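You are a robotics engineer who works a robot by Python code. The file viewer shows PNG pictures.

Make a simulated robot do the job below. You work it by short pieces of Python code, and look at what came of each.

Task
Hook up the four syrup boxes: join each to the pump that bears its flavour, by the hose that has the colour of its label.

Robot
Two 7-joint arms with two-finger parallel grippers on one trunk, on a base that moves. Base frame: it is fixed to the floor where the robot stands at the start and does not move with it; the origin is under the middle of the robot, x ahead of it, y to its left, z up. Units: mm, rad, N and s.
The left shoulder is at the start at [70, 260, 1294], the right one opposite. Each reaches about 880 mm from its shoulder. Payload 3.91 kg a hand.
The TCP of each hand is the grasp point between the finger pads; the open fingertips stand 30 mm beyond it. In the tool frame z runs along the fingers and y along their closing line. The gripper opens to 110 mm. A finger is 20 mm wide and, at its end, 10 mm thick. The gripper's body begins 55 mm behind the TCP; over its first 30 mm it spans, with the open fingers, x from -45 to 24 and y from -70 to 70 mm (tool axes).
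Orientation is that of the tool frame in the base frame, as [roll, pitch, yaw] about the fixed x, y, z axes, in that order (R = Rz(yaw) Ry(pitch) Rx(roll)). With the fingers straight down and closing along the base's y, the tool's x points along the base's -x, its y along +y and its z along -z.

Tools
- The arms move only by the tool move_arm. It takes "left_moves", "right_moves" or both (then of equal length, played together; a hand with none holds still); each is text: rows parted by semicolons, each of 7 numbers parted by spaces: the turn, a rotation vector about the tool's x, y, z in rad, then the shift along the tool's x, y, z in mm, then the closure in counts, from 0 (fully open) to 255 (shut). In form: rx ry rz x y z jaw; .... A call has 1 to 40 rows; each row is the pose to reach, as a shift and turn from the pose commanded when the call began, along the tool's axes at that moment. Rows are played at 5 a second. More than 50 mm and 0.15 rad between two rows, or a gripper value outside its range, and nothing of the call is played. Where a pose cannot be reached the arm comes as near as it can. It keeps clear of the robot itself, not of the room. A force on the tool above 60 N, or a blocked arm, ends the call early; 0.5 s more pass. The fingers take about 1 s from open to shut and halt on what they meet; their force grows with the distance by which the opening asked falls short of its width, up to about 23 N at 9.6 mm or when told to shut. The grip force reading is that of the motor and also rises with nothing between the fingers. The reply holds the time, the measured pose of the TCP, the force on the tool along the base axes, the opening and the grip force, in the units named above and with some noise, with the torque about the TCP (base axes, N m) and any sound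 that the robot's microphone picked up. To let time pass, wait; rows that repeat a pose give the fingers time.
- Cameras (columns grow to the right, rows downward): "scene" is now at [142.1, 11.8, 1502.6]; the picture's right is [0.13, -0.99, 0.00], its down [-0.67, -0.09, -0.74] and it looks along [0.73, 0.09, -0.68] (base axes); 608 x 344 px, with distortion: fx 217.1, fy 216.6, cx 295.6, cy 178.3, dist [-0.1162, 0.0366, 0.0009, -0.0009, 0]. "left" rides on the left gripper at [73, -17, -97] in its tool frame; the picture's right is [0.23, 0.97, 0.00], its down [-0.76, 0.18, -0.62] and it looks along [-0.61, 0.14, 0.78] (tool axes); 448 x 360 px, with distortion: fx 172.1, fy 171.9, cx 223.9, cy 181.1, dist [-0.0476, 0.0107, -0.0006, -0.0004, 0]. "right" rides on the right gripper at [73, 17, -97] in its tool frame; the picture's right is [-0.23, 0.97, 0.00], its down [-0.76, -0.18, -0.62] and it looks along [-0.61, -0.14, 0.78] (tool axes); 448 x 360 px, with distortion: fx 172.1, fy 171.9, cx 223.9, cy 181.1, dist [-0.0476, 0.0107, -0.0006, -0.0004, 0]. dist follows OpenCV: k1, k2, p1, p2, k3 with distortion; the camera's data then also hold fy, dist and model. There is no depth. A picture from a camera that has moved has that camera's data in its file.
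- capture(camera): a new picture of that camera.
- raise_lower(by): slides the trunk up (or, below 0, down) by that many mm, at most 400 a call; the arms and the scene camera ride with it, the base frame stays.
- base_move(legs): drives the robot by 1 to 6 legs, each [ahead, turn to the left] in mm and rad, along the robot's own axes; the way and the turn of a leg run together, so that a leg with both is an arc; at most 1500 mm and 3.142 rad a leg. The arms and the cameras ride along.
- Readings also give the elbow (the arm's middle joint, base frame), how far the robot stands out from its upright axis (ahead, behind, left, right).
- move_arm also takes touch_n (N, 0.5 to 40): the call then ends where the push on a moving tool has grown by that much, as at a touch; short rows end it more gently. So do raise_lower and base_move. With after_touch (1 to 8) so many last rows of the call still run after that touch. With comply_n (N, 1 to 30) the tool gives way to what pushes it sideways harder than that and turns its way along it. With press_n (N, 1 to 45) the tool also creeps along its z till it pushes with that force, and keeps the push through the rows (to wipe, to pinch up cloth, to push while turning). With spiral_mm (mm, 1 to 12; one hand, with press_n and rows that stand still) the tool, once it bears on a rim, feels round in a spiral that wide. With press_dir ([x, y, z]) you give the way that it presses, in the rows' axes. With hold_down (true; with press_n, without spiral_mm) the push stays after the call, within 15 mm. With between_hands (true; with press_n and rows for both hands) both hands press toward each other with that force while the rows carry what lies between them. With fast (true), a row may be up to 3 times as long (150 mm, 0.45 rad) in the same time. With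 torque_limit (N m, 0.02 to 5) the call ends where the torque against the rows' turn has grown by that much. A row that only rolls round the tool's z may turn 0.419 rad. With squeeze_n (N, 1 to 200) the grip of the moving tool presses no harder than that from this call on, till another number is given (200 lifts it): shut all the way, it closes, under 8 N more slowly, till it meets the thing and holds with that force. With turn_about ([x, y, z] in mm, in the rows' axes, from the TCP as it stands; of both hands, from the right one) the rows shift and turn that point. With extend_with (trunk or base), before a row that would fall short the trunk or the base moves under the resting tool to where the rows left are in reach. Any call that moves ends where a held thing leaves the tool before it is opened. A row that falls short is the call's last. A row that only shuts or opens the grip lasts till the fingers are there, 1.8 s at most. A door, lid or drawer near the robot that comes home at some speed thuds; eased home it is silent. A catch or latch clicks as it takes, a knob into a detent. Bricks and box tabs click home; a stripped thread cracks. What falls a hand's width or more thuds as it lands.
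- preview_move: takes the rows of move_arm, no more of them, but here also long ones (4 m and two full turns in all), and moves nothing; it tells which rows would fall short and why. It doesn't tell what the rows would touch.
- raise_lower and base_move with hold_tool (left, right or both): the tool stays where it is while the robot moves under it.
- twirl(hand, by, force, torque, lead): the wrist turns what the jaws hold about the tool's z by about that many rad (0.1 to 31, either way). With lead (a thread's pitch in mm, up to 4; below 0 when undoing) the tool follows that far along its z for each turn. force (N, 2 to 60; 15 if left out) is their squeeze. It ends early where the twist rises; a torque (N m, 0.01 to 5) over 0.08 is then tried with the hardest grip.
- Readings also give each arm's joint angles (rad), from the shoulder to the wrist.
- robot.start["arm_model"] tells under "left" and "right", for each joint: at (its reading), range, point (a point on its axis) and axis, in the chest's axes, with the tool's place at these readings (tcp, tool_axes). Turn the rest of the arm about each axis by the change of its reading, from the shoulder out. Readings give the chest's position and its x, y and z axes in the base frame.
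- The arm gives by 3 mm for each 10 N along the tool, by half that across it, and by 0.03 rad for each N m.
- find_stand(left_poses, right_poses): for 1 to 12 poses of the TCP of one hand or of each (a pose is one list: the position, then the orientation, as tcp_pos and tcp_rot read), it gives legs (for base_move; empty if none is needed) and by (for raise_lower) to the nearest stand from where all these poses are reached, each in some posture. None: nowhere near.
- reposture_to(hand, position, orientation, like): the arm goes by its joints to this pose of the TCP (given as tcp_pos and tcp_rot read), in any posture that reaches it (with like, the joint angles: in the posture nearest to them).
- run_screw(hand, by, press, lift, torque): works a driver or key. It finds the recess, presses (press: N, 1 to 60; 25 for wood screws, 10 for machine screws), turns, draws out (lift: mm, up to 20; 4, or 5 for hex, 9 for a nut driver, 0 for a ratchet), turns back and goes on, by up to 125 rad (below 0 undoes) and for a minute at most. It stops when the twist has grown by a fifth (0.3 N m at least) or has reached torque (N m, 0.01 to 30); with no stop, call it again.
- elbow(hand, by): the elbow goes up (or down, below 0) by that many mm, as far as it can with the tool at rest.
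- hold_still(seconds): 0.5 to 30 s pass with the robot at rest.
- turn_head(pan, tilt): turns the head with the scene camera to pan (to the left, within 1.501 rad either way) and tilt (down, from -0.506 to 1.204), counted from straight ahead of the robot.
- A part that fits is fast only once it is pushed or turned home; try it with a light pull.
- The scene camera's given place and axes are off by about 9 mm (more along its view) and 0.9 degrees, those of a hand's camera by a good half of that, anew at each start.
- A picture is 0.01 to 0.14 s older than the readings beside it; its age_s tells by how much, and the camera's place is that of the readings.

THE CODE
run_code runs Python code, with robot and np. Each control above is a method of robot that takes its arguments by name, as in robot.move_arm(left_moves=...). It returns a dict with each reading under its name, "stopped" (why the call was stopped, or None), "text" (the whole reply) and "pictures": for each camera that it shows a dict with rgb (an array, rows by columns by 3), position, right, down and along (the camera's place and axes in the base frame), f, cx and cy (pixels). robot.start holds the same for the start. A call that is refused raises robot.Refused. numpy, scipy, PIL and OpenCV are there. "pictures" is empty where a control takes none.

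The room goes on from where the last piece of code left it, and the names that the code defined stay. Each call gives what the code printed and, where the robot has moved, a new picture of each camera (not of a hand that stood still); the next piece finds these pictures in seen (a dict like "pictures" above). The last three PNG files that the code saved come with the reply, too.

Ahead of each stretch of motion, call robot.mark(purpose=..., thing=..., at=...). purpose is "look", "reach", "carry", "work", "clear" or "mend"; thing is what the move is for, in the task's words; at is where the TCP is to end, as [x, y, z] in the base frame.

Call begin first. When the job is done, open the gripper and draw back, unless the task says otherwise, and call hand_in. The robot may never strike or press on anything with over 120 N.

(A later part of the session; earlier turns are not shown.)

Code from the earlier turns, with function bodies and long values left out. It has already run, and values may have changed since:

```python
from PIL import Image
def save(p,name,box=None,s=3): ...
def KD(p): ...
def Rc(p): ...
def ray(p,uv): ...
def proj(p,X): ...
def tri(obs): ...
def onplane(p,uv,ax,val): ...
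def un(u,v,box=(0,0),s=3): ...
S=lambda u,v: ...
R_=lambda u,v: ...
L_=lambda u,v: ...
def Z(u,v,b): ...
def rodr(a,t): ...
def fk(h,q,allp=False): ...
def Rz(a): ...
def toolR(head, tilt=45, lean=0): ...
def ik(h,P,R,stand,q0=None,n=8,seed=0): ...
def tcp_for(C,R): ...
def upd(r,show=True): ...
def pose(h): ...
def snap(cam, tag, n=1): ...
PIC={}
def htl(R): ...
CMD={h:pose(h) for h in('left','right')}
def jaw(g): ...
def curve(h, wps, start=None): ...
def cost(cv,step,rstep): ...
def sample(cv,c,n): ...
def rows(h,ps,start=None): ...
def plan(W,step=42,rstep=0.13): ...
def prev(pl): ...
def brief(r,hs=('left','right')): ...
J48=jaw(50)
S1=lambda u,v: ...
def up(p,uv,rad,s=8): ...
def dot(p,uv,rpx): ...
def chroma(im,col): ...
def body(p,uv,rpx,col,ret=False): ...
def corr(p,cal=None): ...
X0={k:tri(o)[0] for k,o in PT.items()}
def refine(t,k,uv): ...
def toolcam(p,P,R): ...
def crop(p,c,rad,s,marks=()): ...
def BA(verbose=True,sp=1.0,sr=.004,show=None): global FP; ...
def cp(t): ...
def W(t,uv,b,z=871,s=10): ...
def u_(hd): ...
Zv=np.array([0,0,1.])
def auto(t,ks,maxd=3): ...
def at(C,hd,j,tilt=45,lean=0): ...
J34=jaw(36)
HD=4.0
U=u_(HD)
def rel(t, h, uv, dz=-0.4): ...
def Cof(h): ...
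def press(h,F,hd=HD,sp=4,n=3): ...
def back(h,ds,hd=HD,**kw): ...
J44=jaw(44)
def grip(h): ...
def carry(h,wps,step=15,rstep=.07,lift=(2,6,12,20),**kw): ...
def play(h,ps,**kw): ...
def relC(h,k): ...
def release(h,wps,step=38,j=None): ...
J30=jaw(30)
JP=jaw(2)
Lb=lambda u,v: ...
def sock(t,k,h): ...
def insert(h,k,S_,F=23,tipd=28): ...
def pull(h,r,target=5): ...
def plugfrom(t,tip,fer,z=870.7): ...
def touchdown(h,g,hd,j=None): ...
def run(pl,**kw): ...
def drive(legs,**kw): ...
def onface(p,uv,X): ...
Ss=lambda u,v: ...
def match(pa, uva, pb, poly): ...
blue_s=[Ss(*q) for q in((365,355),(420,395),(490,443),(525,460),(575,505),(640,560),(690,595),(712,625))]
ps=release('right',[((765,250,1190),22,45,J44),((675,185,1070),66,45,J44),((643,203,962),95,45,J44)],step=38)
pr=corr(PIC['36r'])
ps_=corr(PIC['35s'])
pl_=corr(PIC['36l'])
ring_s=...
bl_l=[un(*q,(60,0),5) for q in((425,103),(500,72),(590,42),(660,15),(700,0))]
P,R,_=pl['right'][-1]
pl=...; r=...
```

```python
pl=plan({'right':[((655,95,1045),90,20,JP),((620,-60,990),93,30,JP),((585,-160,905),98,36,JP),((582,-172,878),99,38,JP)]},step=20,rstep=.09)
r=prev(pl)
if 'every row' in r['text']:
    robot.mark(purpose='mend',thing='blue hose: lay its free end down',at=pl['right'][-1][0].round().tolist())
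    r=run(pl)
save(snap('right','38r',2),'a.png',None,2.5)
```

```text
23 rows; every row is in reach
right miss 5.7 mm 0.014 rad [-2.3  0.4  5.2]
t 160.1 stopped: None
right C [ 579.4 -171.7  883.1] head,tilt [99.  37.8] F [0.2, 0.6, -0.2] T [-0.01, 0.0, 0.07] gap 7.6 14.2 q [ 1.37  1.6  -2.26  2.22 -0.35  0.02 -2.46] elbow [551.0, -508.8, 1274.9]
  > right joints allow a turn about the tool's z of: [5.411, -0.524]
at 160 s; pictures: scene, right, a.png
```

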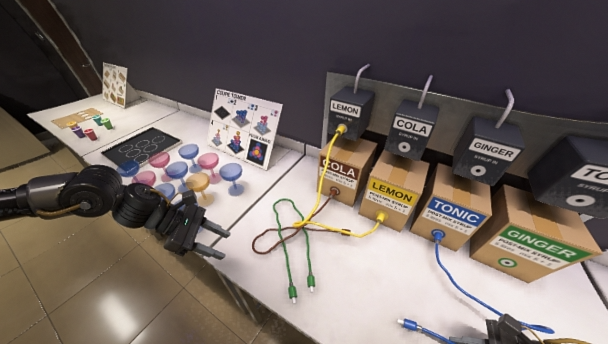

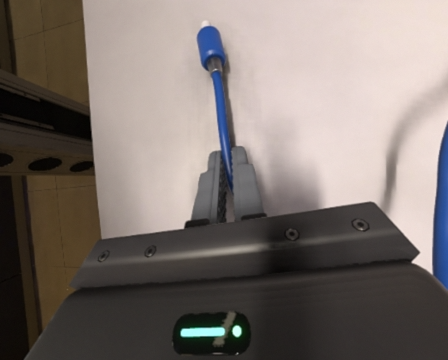

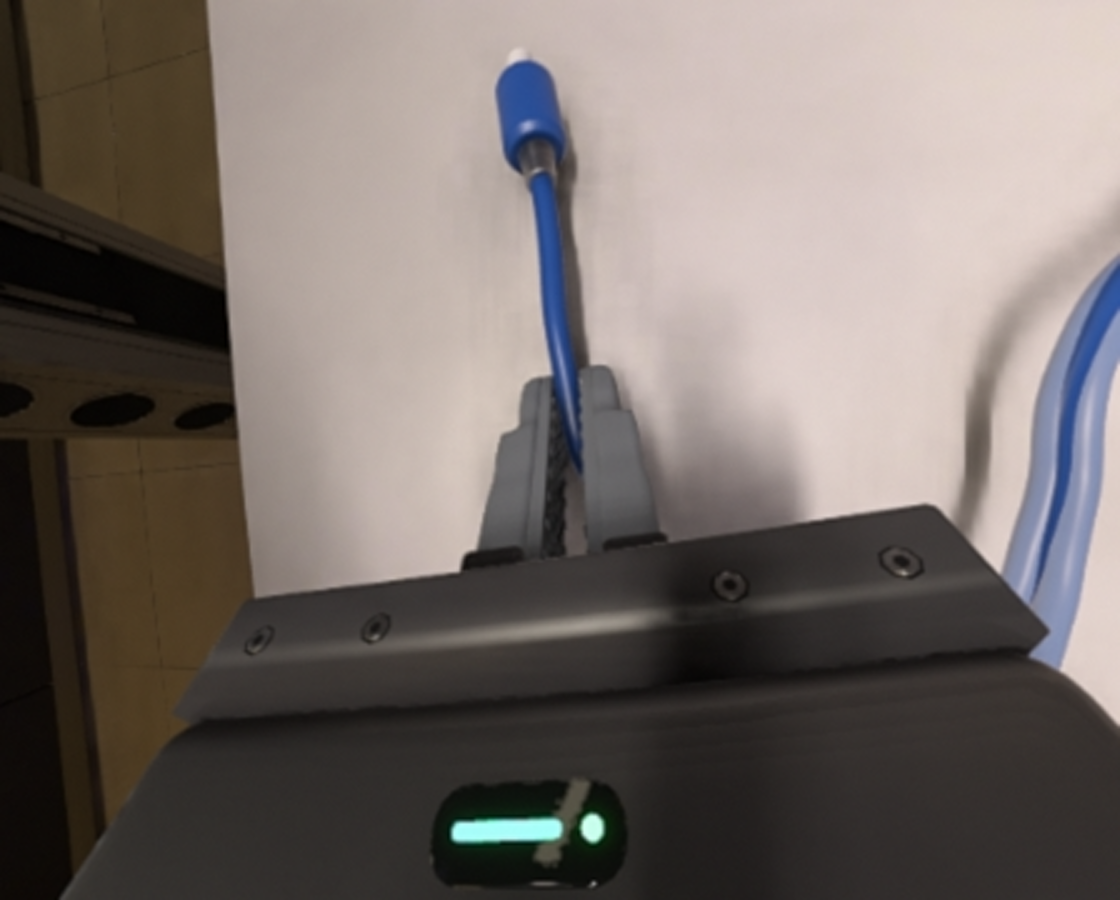

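```python
C=Cof('right')
pR=[at(C-3*Zv,99,JP,38),at(C-5*Zv,99,JP,38),at(C-5*Zv,99,J30,38),at(C-5*Zv,99,J34,38)]
cv=curve('right',[(C+[-8,5,45],97,38,J34),((545,-135,1020),88,42,J48)],start=pR[-1][:2]);cv=[(P,R,J34+(J48-J34)*i/599) for i,(P,R,j) in enumerate(cv)]
pR+=sample(cv,cost(cv,30,.1),9)
gG=X0['Gn']*[1,1,0]
cv=curve('left',[(gG+[25,60,985],-95,45,J48),(gG+925*Zv-12*u_(-121),-121,45,J48)]);c=cost(cv,30,.12);print(c[-1])
pl={'left':sample(cv,c,len(pR)),'right':pR}
r=prev(pl)
if 'every row' in r['text']:
    robot.mark(purpose='reach',thing='green hose plug',at=pl['left'][-1][0].round().tolist())
    r=run(pl)
save(snap('left','39l',3),'a.png',None,3)
save(snap('right','39r',2),'b.png',None,2.5)
save(snap('scene','39s',2),'c.png',(230,120,608,344),4)
```

```text
9.815448412156673
13 rows; right hand would fall short: row 10, 11, 12, 13 (row 10: joint 4 at its end (1 is at the shoulder); short by 9.0 mm and 0.017 rad; the last pose is in reach with the trunk moved by 100.0 mm; with extend_with the robot looks for a place from which the rows are in reach)
at 161 s; pictures: scene, a.png, b.png, c.png
```

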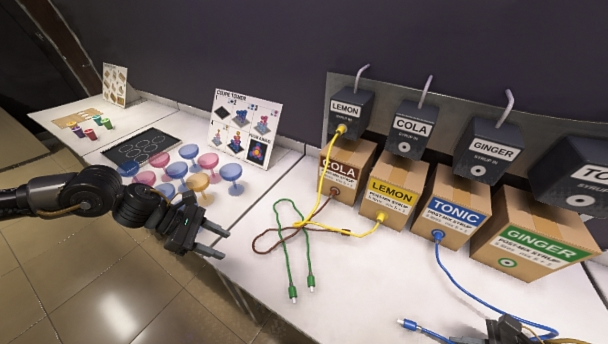

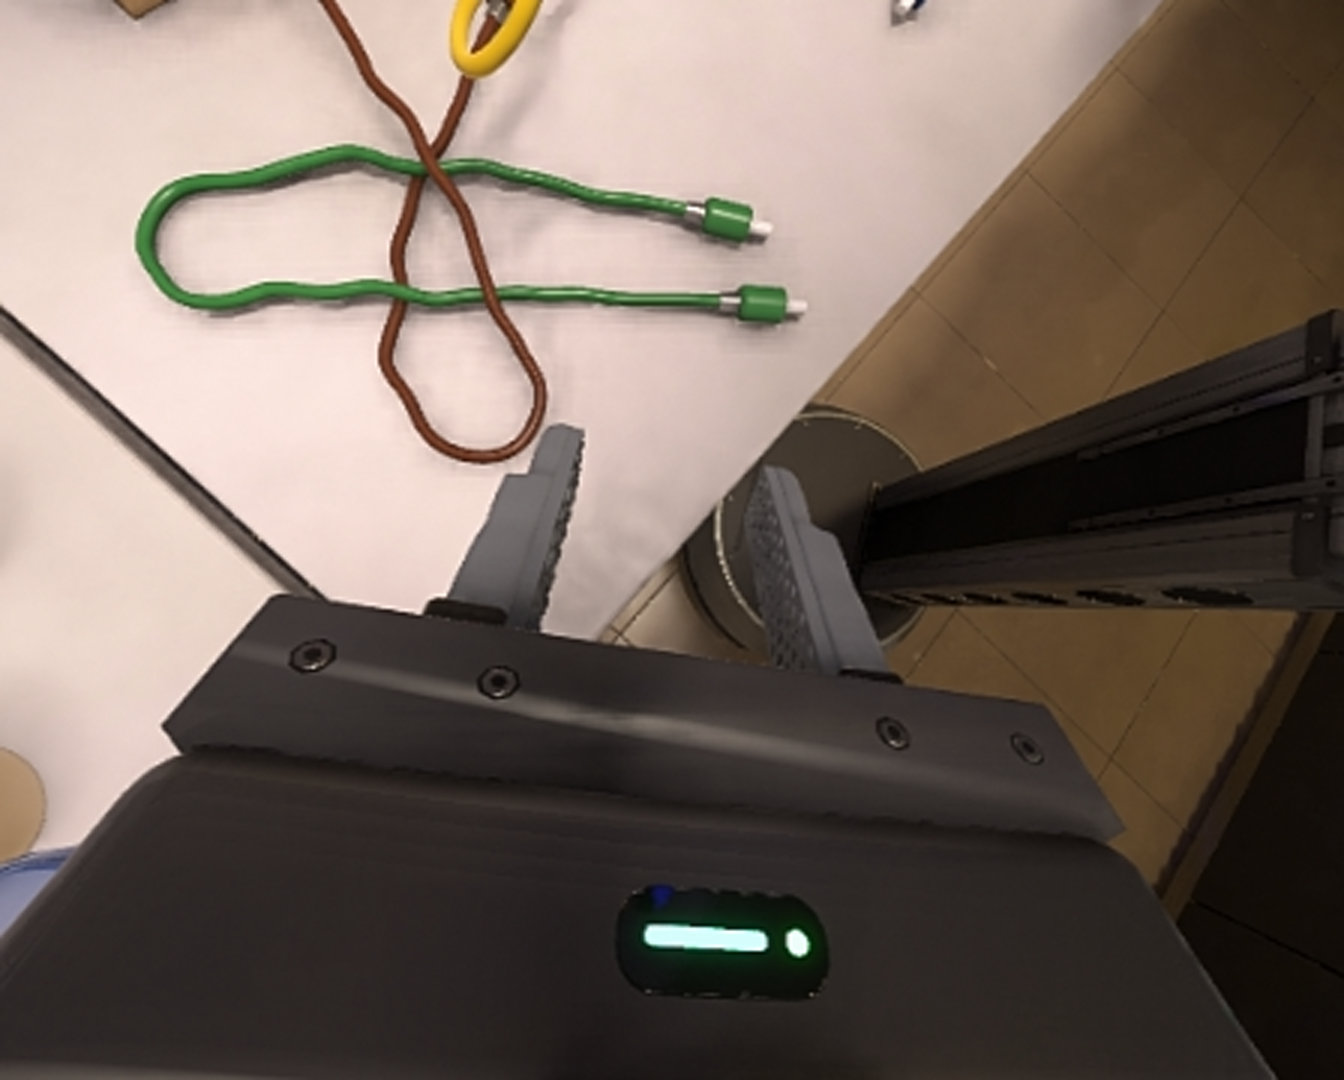

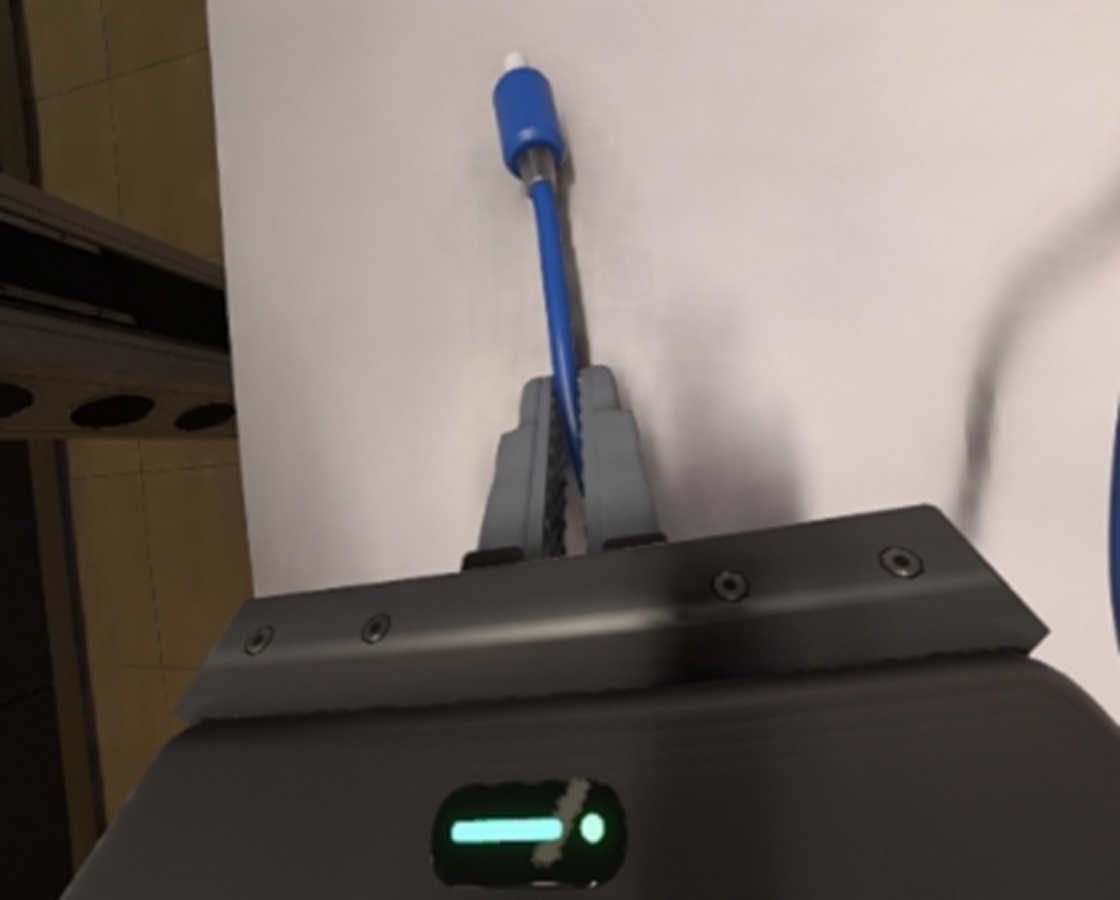

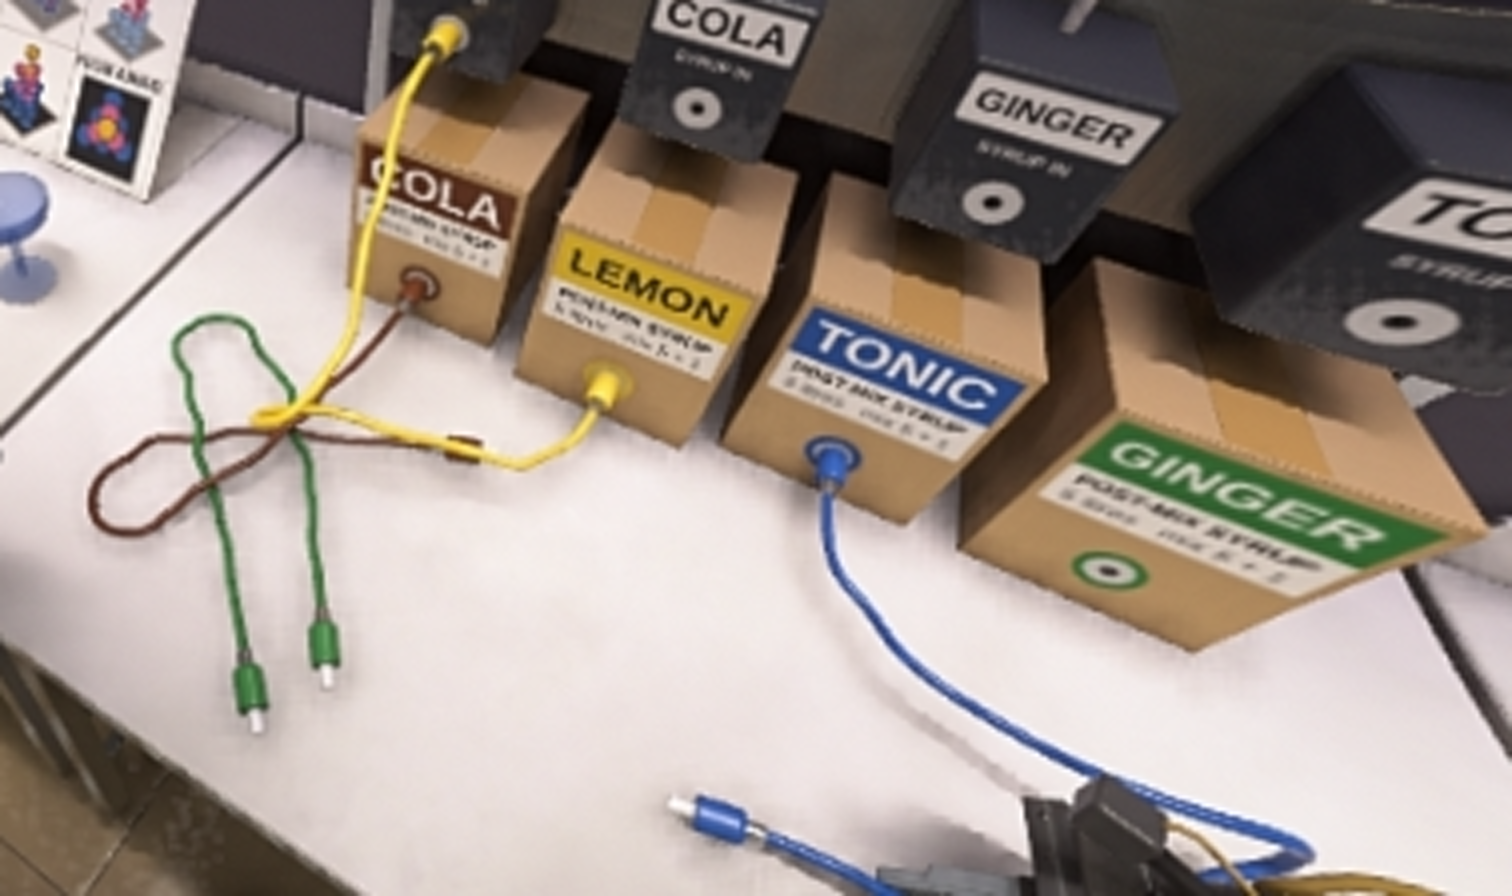

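```python
ps_=corr(PIC['39s']);pl_=corr(PIC['39l']);S9=lambda u,v:un(u,v,(230,120),4)
ys=[S9(*q) for q in((352,335),(330,375),(295,412),(270,424),(254,418),(270,412),(310,408),(380,432))]
for uv in((458,40),(478,68),(505,45),(530,5),(465,5)): print(uv,match(pl_,un(*uv),ps_,ys))
g,hd=plugfrom('39l',un(805,306),un(720,299))
cv=curve('right',[(C+[-3,5,45],97,38,J34),((600,-130,1000),85,42,J48)],start=pR[3][:2]);cv=[(P,R,J34+(J48-J34)*i/599) for i,(P,R,j) in enumerate(cv)]
pR=pR[:4]+sample(cv,cost(cv,30,.1),9)
pl={'left':pl['left'],'right':pR};r=prev(pl)
```

```text
(458, 40) (array([664., 279., 917.]), np.float64(0.0))
(478, 68) (array([604., 307., 958.]), np.float64(0.0))
(505, 45) (array([591., 301., 975.]), np.float64(0.8))
(530, 5) (array([581., 294., 993.]), np.float64(0.5))
(465, 5) (array([630., 292., 961.]), np.float64(0.0))
tip [440.56 203.42 870.7 ] ferrule [479.86 244.87 870.7 ] len 57.12045202605687 head -133.4756000617806 grasp [459.38 223.28   0.  ]
13 rows; every row is in reach
at 161 s; pictures: scene
```

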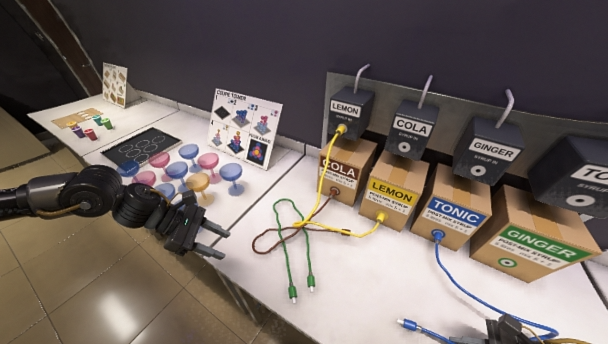

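```python
gG=g.copy();hG=hd
cv=curve('left',[((445,290,985),-92,45,J48),(gG+925*Zv+[-6,8,0],-121,45,J48)]);c=cost(cv,30,.12)
pl={'left':sample(cv,c,len(pR)),'right':pR}
r=prev(pl)
if 'every row' in r['text']:
    robot.mark(purpose='reach',thing='green hose plug',at=pl['left'][-1][0].round().tolist())
    r=run(pl)
for bh in(-0.25,-0.35,-0.45):
    R=toolR(4,45);o=ik('left',tcp_for((872,-268,910),R),R,(160,6,bh,1294),n=2);print(bh,'box err %.1f margin %.2f'%o[1:3],o[3],o[4].round())
    R=toolR(hG,45);o=ik('left',tcp_for(gG+871*Zv,R),R,(160,6,bh,1294),n=2);print(bh,'plug err %.1f margin %.2f'%o[1:3],o[3],o[4].round())
```

```text
13 rows; every row is in reach
left miss 1.9 mm 0.004 rad [-0.3 -1.7 -0.8]
right miss 2.7 mm 0.015 rad [-0.7  0.6  2.5]
t 164.2 stopped: None
left C [453.1 229.6 924.2] head,tilt [-121.1   44.8] F [0.8, 0.2, 0.1] T [-0.01, 0.0, 0.03] gap 50.3 0.0 q [ 1.49  0.31 -1.98  1.69 -0.89  0.62 -2.77] elbow [371.4, 526.8, 1248.5]
right C [ 599.  -129.4 1002.5] head,tilt [85.  42.1] F [0.1, -0.5, 0.5] T [0.02, 0.04, 0.0] gap 49.4 0.1 q [ 1.06  1.75 -1.57  2.52 -0.49 -0.07 -1.98] elbow [515.4, -527.6, 1312.1]
  > left joints allow a turn about the tool's z of: [0.349, -5.934]
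  > right joints allow a turn about the tool's z of: [4.887, -0.873]
-0.25 box err 21.6 margin 0.00 [ 1.08 -0.4  -1.15  0.43 -0.12 -1.09 -1.64] [ 544.   -3. 1148.]
-0.25 plug err 65.6 margin 0.00 [ 2.97  1.82  2.57  2.11 -0.9   0.24  3.  ] [ 389.  591. 1183.]
-0.35 box err 0.3 margin 0.04 [ 1.1  -0.36 -1.1   0.37 -0.08 -1.1  -1.66] [ 555.  -30. 1150.]
-0.35 plug err 0.0 margin 0.04 [ 0.67  1.37 -1.41  2.15 -0.85  0.26 -2.96] [ 505.  545. 1214.]
-0.45 box err 0.0 margin 0.28 [ 1.08 -0.12 -1.14  0.7  -0.39 -1.27 -1.33] [ 605.   -3. 1130.]
-0.45 plug err 0.0 margin 0.01 [ 0.29  1.48 -1.16  2.18 -0.73  0.24 -3.  ] [ 526.  534. 1238.]
at 164 s; pictures: scene, right, left
```

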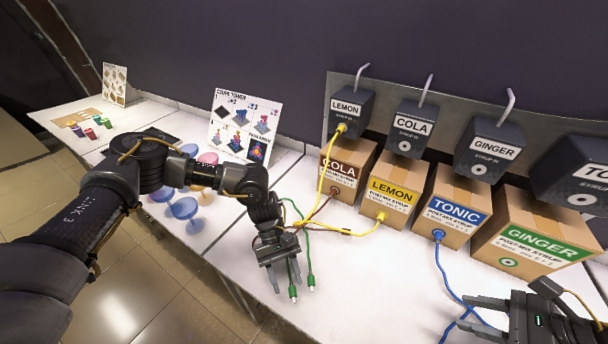

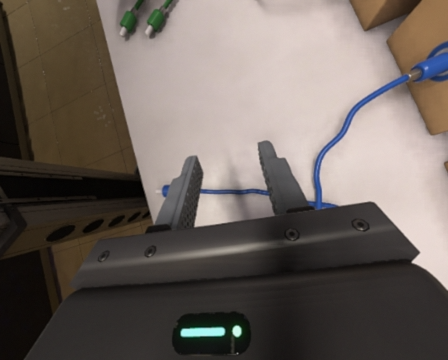

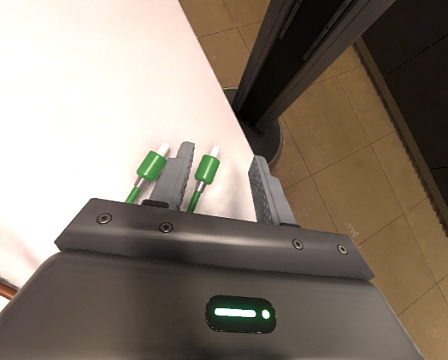

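```python
snap('left','40l',3);snap('right','40r',2)
a,ba=crop(PIC['40l'],(200,165),45,8);Image.fromarray(a).save('a.png');print(ba)
save(PIC['40r'],'b.png',(100,100,400,240),5)
def findplug(t,guess_uv,col,z=870.7):
    # fit body blob, then search heading by the white nose and the grey ferrule
    p=corr(PIC[t]);X=onplane(p,guess_uv,2,z);rp=10.3*p['f']/((X-p['position'])@p['along'])
    uv=body(p,guess_uv,rp,col);uv=body(p,uv,rp,col);return onplane(p,uv,2,z),uv
print(findplug('40l',(207,168),'G'))
```

```text
(155, 120)
(array([459.72, 224.01, 870.7 ]), array([206.95, 168.81]))
at 164 s; pictures: a.png, b.png
```

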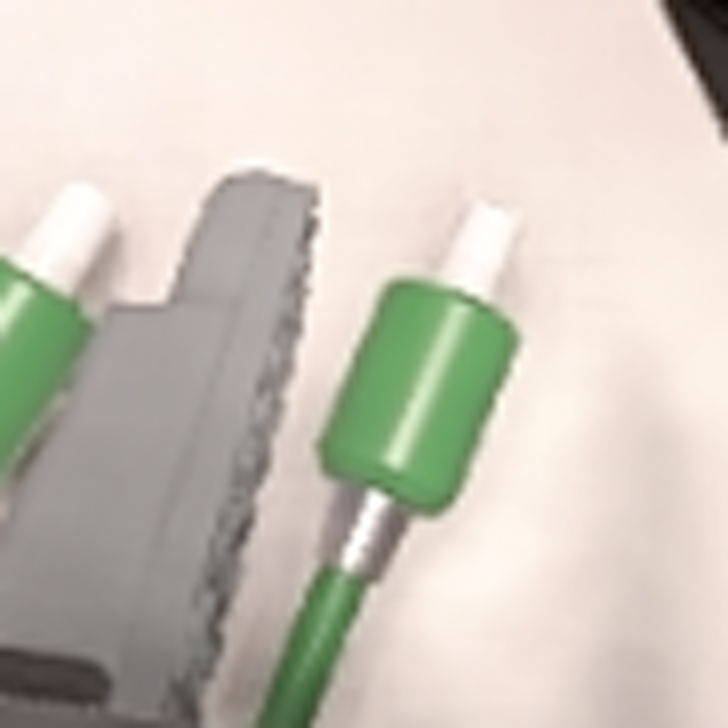

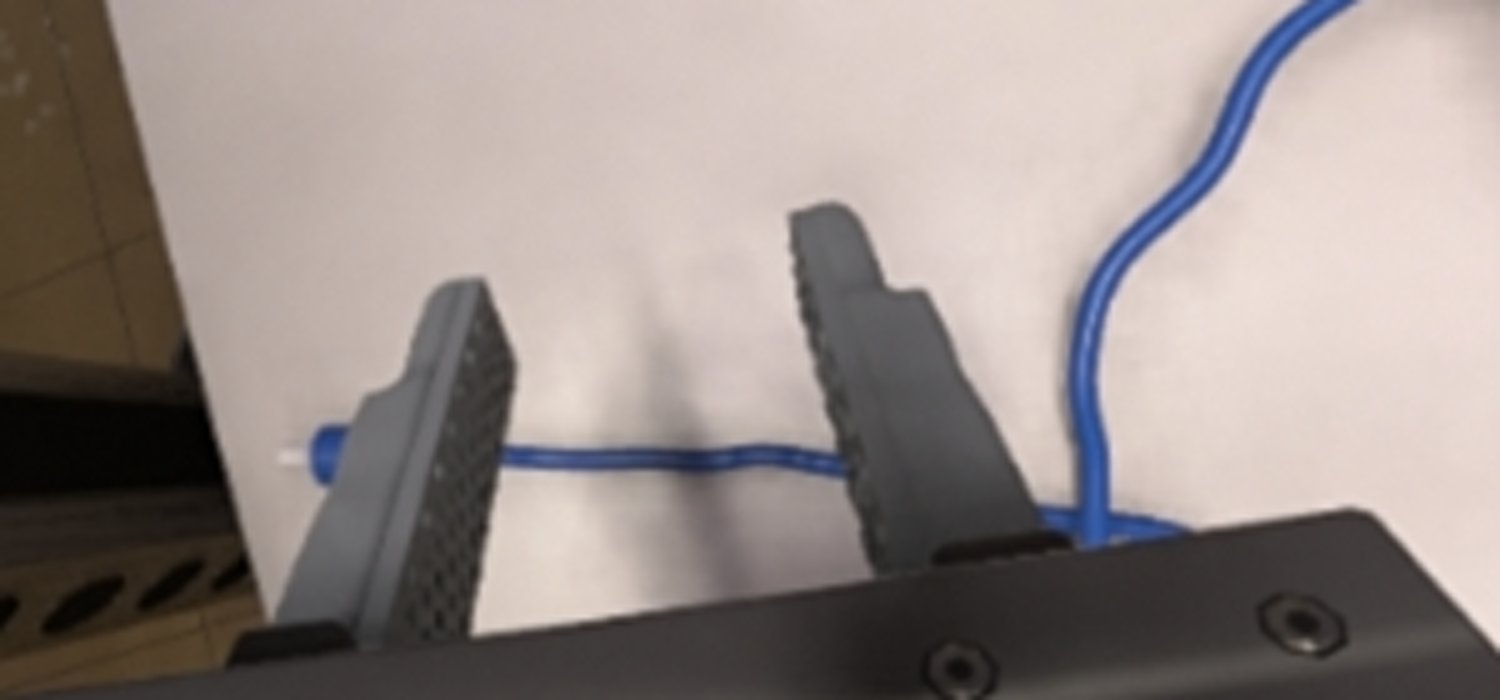

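```python
g,hd=plugfrom('40l',un(497,204,ba,8),un(345,572,ba,8))
pl=plan({'left':[(g+893*Zv-4*u_(hd),hd+2,45,jaw(42)),(g+874*Zv,hd,45,J34)]},step=20,rstep=.08)
r=prev(pl)
robot.mark(purpose='reach',thing='green hose plug',at=at(g+871*Zv,hd,0)[0].round().tolist())
if 'every row' in r['text']:
    run(pl);r=touchdown('left',g,hd);snap('left','41l',2)
    a,ba=crop(PIC['41l'],(222,160),45,8);Image.fromarray(a).save('a.png');print(ba)
```

```text
tip [438.61 201.6  870.7 ] ferrule [478.77 243.99 870.7 ] len 58.395689434561795 head -133.45651320410835 grasp [457.87 221.93   0.  ]
5 rows; every row is in reach
left miss 1.8 mm 0.003 rad [ 1.7  0.7 -0.2]
t 166.1 stopped: None
left C [459.5 222.7 873.8] head,tilt [-133.5   45. ] F [0.2, 0.3, 0.0] T [0.01, -0.02, -0.03] gap 35.6 0.0 q [ 1.48  0.1  -2.19  1.46 -0.84  0.76 -3.  ] elbow [414.9, 466.0, 1238.5]
  > left joints allow a turn about the tool's z of: [0.175, -6.283]
left miss 2.3 mm 0.003 rad [ 1.3 -0.2  1.9]
t 167.3 stopped: stopped in row 3 (left hand): the force on the tool changed by as much as was asked; the commanded pose now lies on the row's line, as far along as the tool got
left C [459.1 221.7 870.2] head,tilt [-133.3   45.1] F [-1.2, 0.4, 0.5] T [-0.05, -0.01, 0.01] gap 35.2 0.1 q [ 1.48  0.09 -2.19  1.45 -0.84  0.76 -3.  ] elbow [415.7, 461.3, 1238.0]
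  > left joints allow a turn about the tool's z of: [0.175, -6.283]
  > stopped in row 3 (left hand): the force on the tool changed by as much as was asked; the commanded pose now lies on the row's line, as far along as the tool got
(177, 115)
at 167 s; pictures: scene, left, a.png
```

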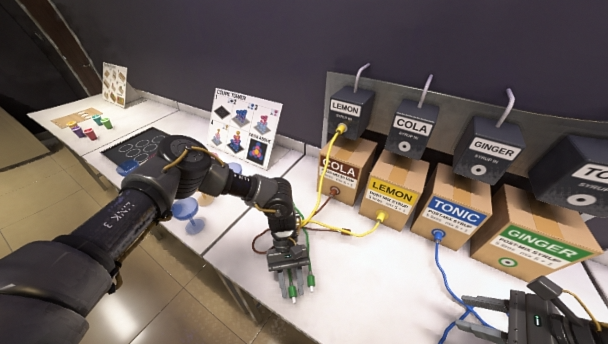

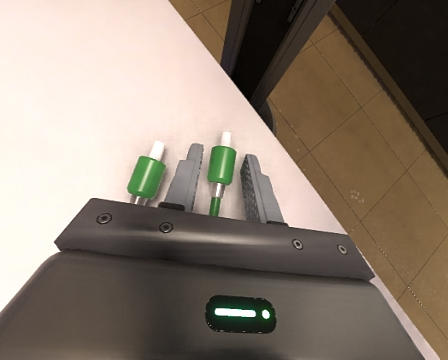

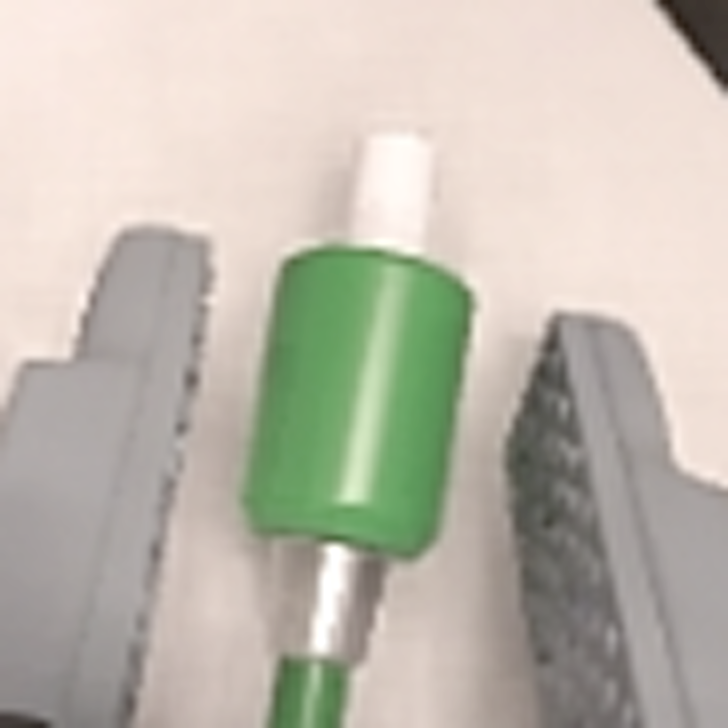

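```python
P,R=CMD['left'];CMD['left']=(P+0.5*Zv,R)
r=run({'left':[(P+0.5*Zv,R,255)]*3}) if False else None
CMD['left']=(P,R)
r=run({'left':[(P+0.5*Zv,R,255)]*3})
if 18<r['left_finger_gap']<22:
    snap('left','42l',2)
    ps=carry('left',[((455,170,905),-115,45,255),((470,95,915),-95,45,255),((500,25,925),-82,45,255)],step=15)
    r=prev({'left':ps})
    if 'every row' in r['text']:
        robot.mark(purpose='carry',thing='green hose to GINGER box',at=ps[-1][0].round().tolist())
        r=play('left',ps)
```

```text
left miss 1.2 mm 0.003 rad [1.  0.2 0.6]
t 168.2 stopped: None
left C [458.8 222.1 871.3] head,tilt [-133.3   45.1] F [0.6, 0.2, -0.6] T [0.02, -0.03, -0.01] gap 19.4 23.3 q [ 1.48  0.09 -2.19  1.45 -0.84  0.76 -3.  ] elbow [419.0, 462.4, 1237.1]
  > left joints allow a turn about the tool's z of: [0.175, -6.283]
21 rows; every row is in reach
left miss 1.5 mm 0.003 rad [-1.  -0.5 -0.9]
t 172.9 stopped: None
left C [499.   24.5 924.1] head,tilt [-81.9  44.9] F [0.0, 0.5, -0.7] T [-0.01, -0.01, -0.02] gap 19.4 22.8 q [ 1.25  0.1  -1.79  1.91 -0.65 -0.18 -1.93] elbow [402.4, 448.6, 1166.6]
  > left joints allow a turn about the tool's z of: [1.222, -5.061]
at 173 s; pictures: scene, left
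```

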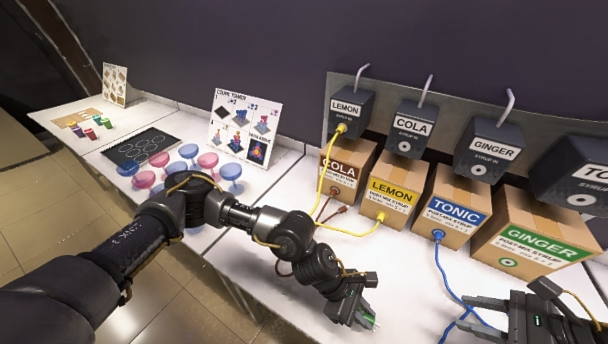

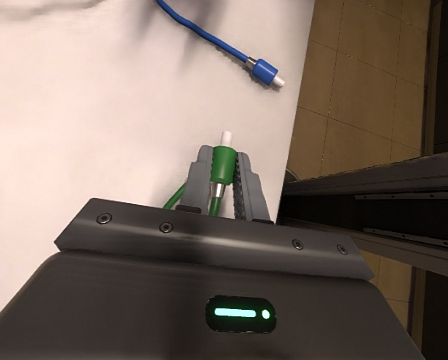

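```python
save(snap('right','43r',2),'a.png',(60,0,448,200),4)
save(snap('scene','43s',2),'b.png',(230,150,480,344),5)
print('Bf',plugfrom('43l' if snap('left','43l',2) else '',(281,83),(249,64)))
```

```text
tip [ 450.56 -117.36  870.7 ] ferrule [ 498.8 -125.4  870.7] len 48.90900797493993 head 170.53193005454654 grasp [ 473.5  -121.18    0.  ]
Bf (array([ 473.5 , -121.18,    0.  ]), np.float64(170.53193005454654))
at 173 s; pictures: a.png, b.png
```

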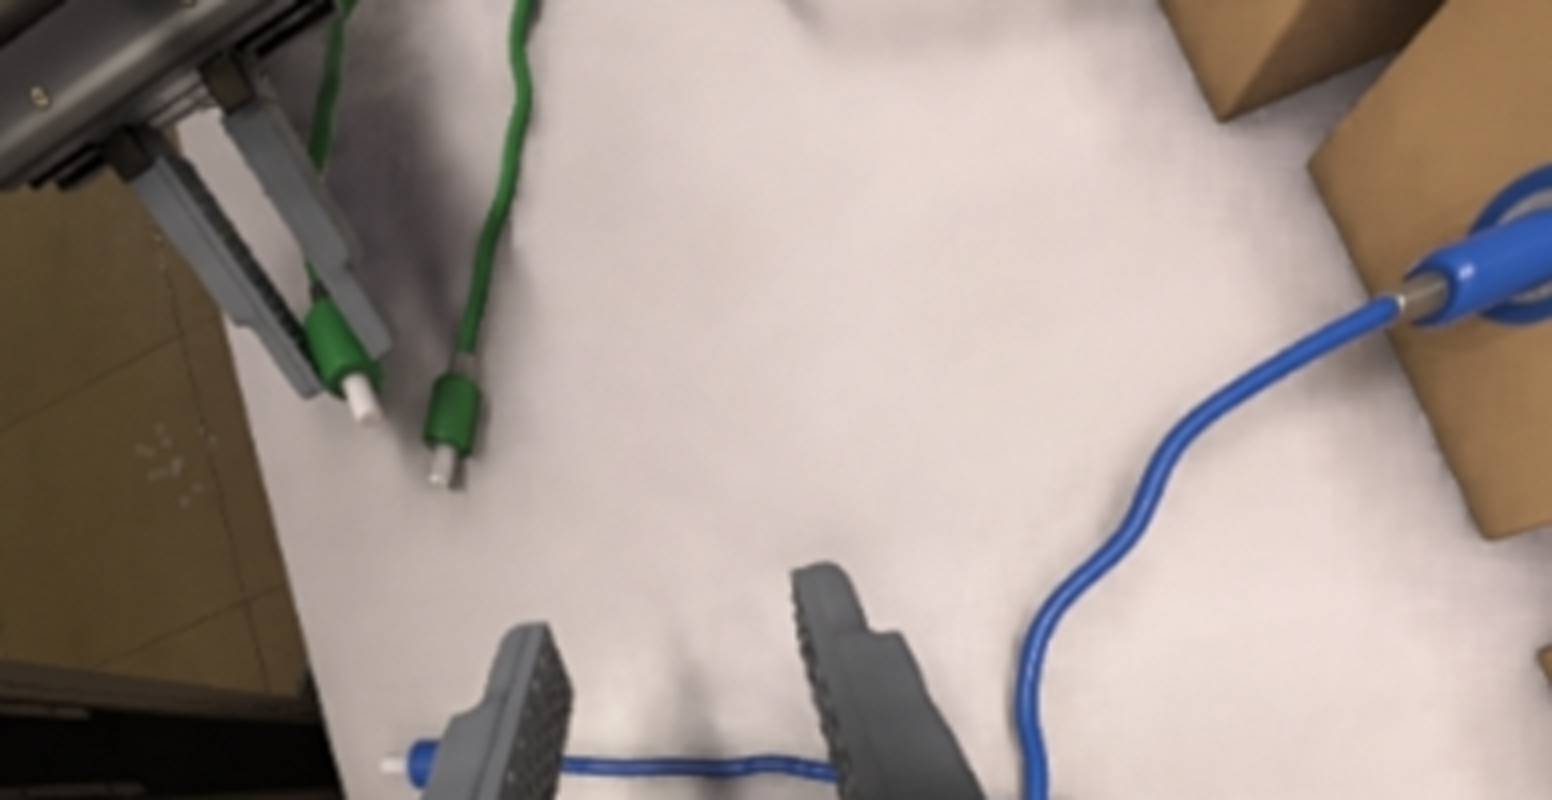

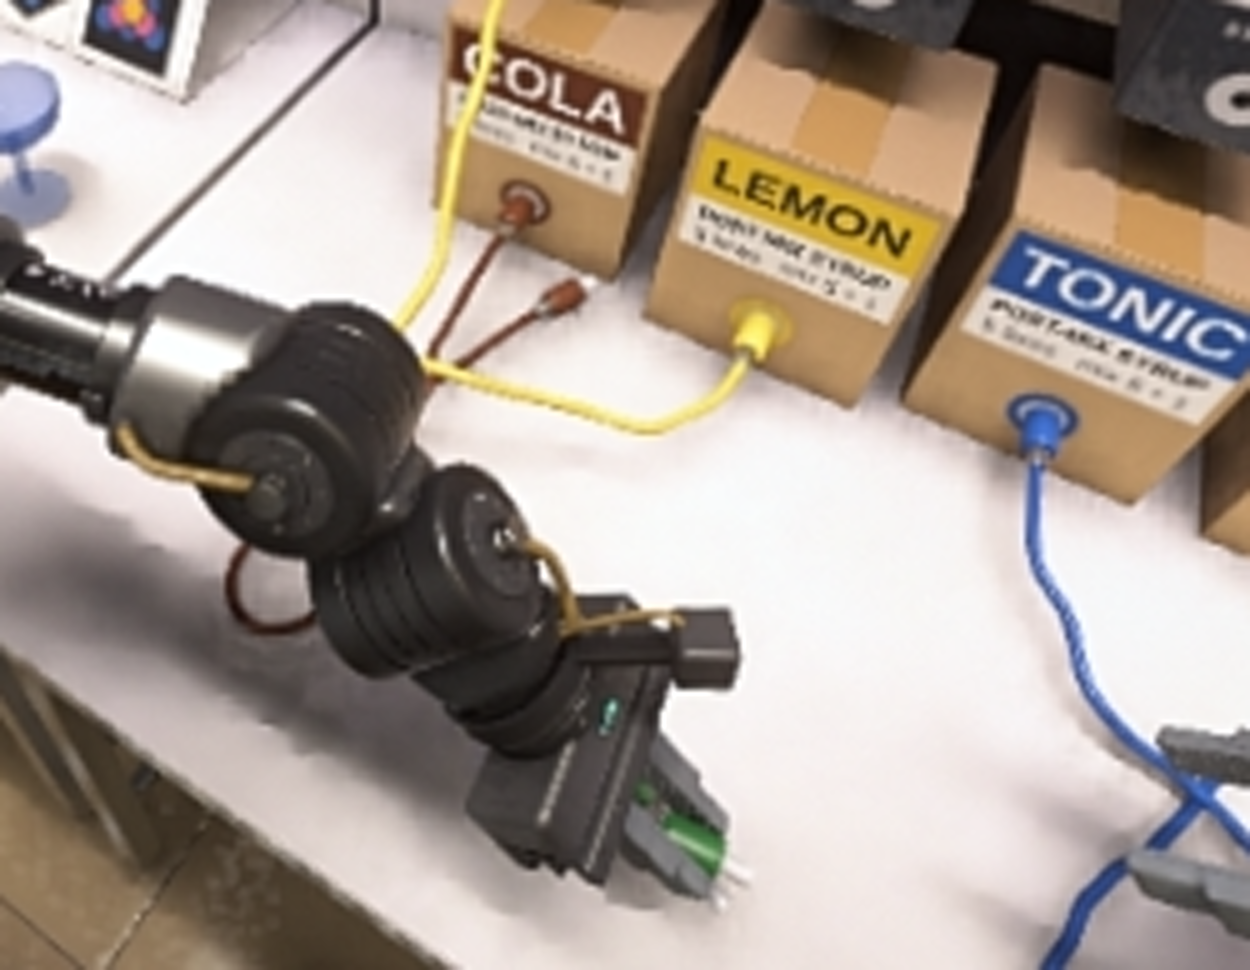

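```python
ps=carry('left',[((560,8,932),-78,45,255),((635,5,935),-74,45,255)],lift=(),step=15)
r=prev({'left':ps})
R=toolR(-74,45);o=ik('left',tcp_for((635,5,935),R),R,(160,6,-0.46,1294),n=2);print('after turn: err %.1f margin %.2f'%o[1:3],o[3],o[4].round())
if 'every row' in r['text'] and o[1]<1:
    robot.mark(purpose='carry',thing='green hose to GINGER box',at=ps[-1][0].round().tolist())
    r=play('left',ps)
    if r['stopped'] is None: r=drive([[0,-0.98]],hold_tool='left')
save(snap('scene','44s',2),'b.png',None,2.5)
```

```text
11 rows; every row is in reach
after turn: err 0.0 margin 0.18 [ 0.62  1.11 -1.08  2.34 -0.62 -0.57 -1.8 ] [ 595.  445. 1146.]
left miss 1.0 mm 0.005 rad [-0.7 -0.7  0.2]
t 175.6 stopped: None
left C [634.2   4.3 935.2] head,tilt [-74.2  44.8] F [0.2, -0.6, -0.4] T [0.0, 0.02, -0.05] gap 19.4 22.9 q [ 1.3  -0.1  -1.73  1.44 -0.66  0.01 -1.94] elbow [439.0, 385.2, 1188.8]
  > left joints allow a turn about the tool's z of: [1.571, -4.887]
t 184.9 stopped: None
left C [635.5  -6.3 934.7] head,tilt [-75.7  45.1] F [-0.4, 0.8, -0.7] T [-0.07, 0.0, -0.05] gap 19.4 23.2 q [ 1.07  1.14 -1.72  2.35 -0.31 -0.58 -1.82] elbow [642.6, 425.9, 1199.7]
right C [ 286.8 -432.8 1001.8] head,tilt [27.7 42.1] F [0.6, -0.7, -0.1] T [0.02, -0.01, -0.02] gap 49.4 0.1 q [ 1.06  1.75 -1.58  2.51 -0.48 -0.08 -1.99] elbow [-97.4, -577.8, 1311.9]
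[163.9, 3.7, -0.479] [166.1, 7.2, 1292.3]
at 185 s; pictures: scene, right, left, b.png
```

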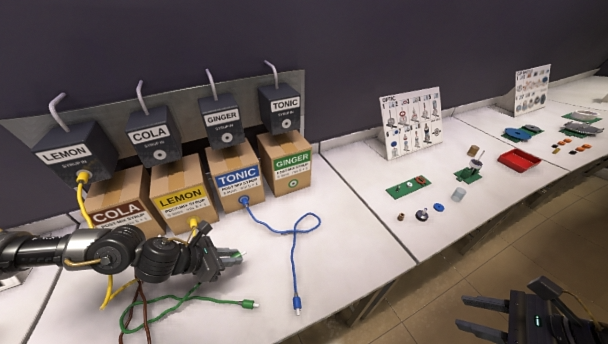

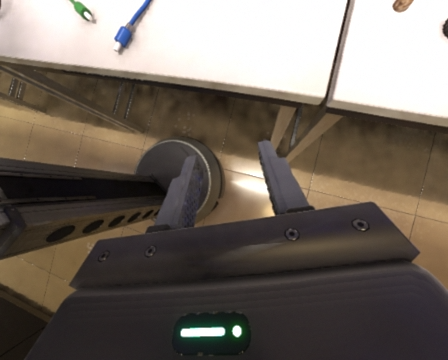

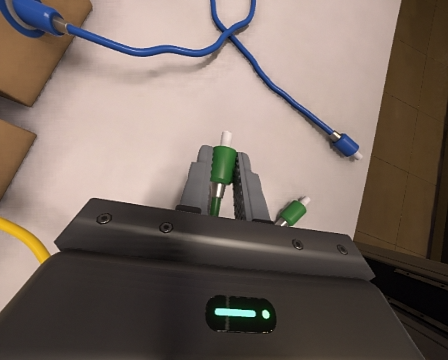

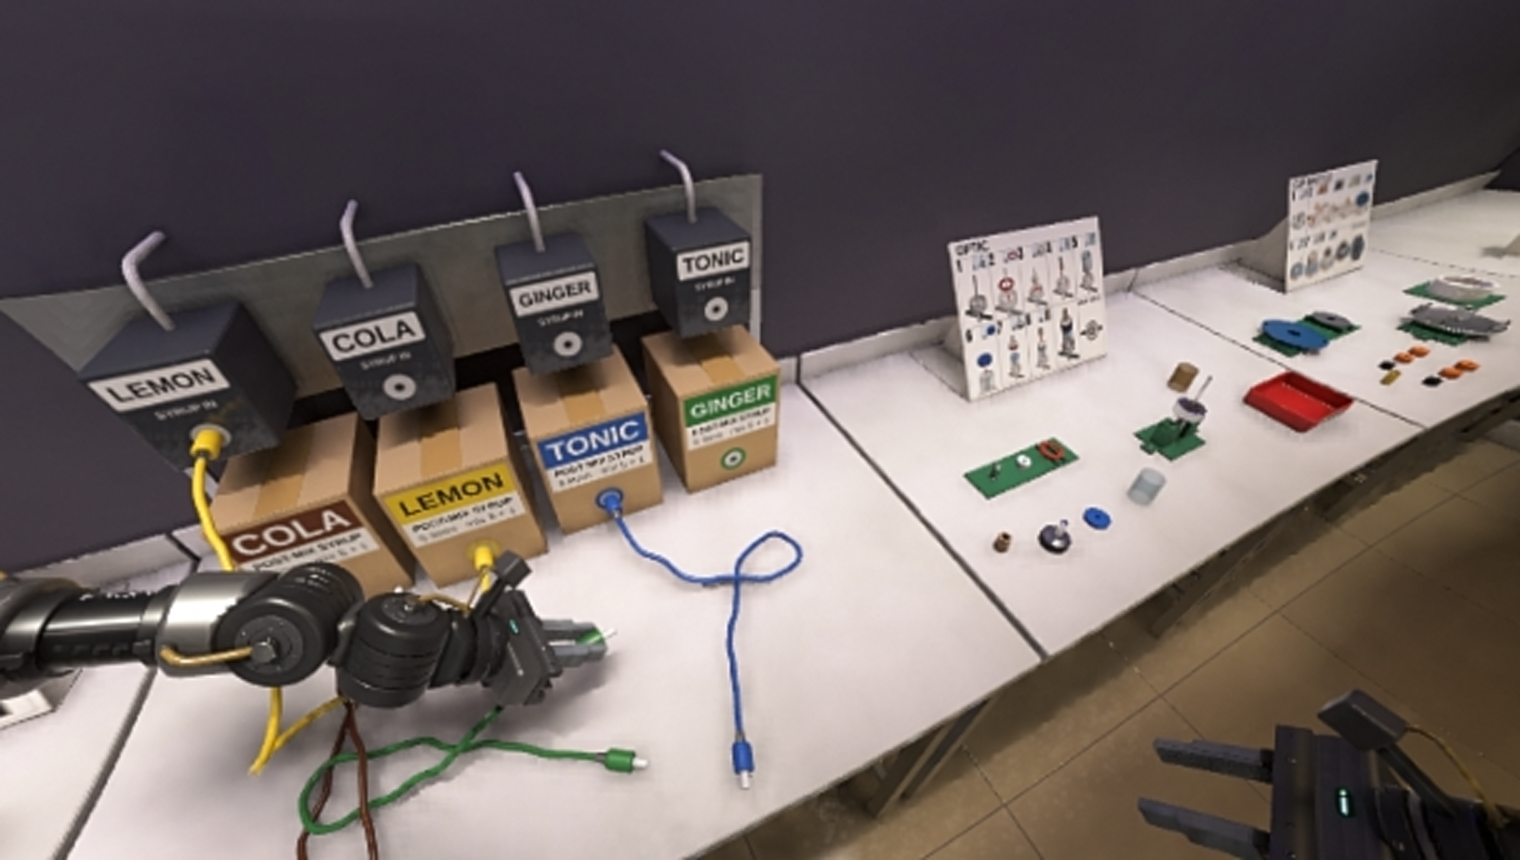

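```python
pre=X0['bG']-56*U+1.8*Zv
ps=carry('left',[((700,-125,962),-55,45,255),((768,-245,948),-14,45,255),(pre,HD,45,255)],lift=(),step=15)
r=prev({'left':ps})
if 'every row' in r['text']:
    robot.mark(purpose='carry',thing='green hose to GINGER box',at=ps[-1][0].round().tolist())
    r=play('left',ps);snap('left','45l',3)
    a,ba=crop(PIC['42l'],(222,130),75,5);b,bb=crop(PIC['45l'],(222,130),75,5);print(ba,bb)
    Image.fromarray(np.hstack([a,b])).save('a.png')
    save(snap('right','45r',2),'b.png',(0,0,300,130),4)
```

```text
27 rows; every row is in reach
left miss 1.4 mm 0.005 rad [-0.3 -0.1  1.4]
t 190.9 stopped: None
left C [ 825.1 -271.6  911.9] head,tilt [ 4.  45.2] F [-0.6, 0.1, -0.6] T [-0.02, -0.02, -0.05] gap 19.5 22.8 q [ 1.35 -0.23 -1.81  0.68 -1.2  -0.78 -0.12] elbow [606.2, -61.1, 1203.7]
  > left joints allow a turn about the tool's z of: [3.316, -5.76]
(147, 55) (147, 55)
at 192 s; pictures: scene, left, a.png, b.png
```

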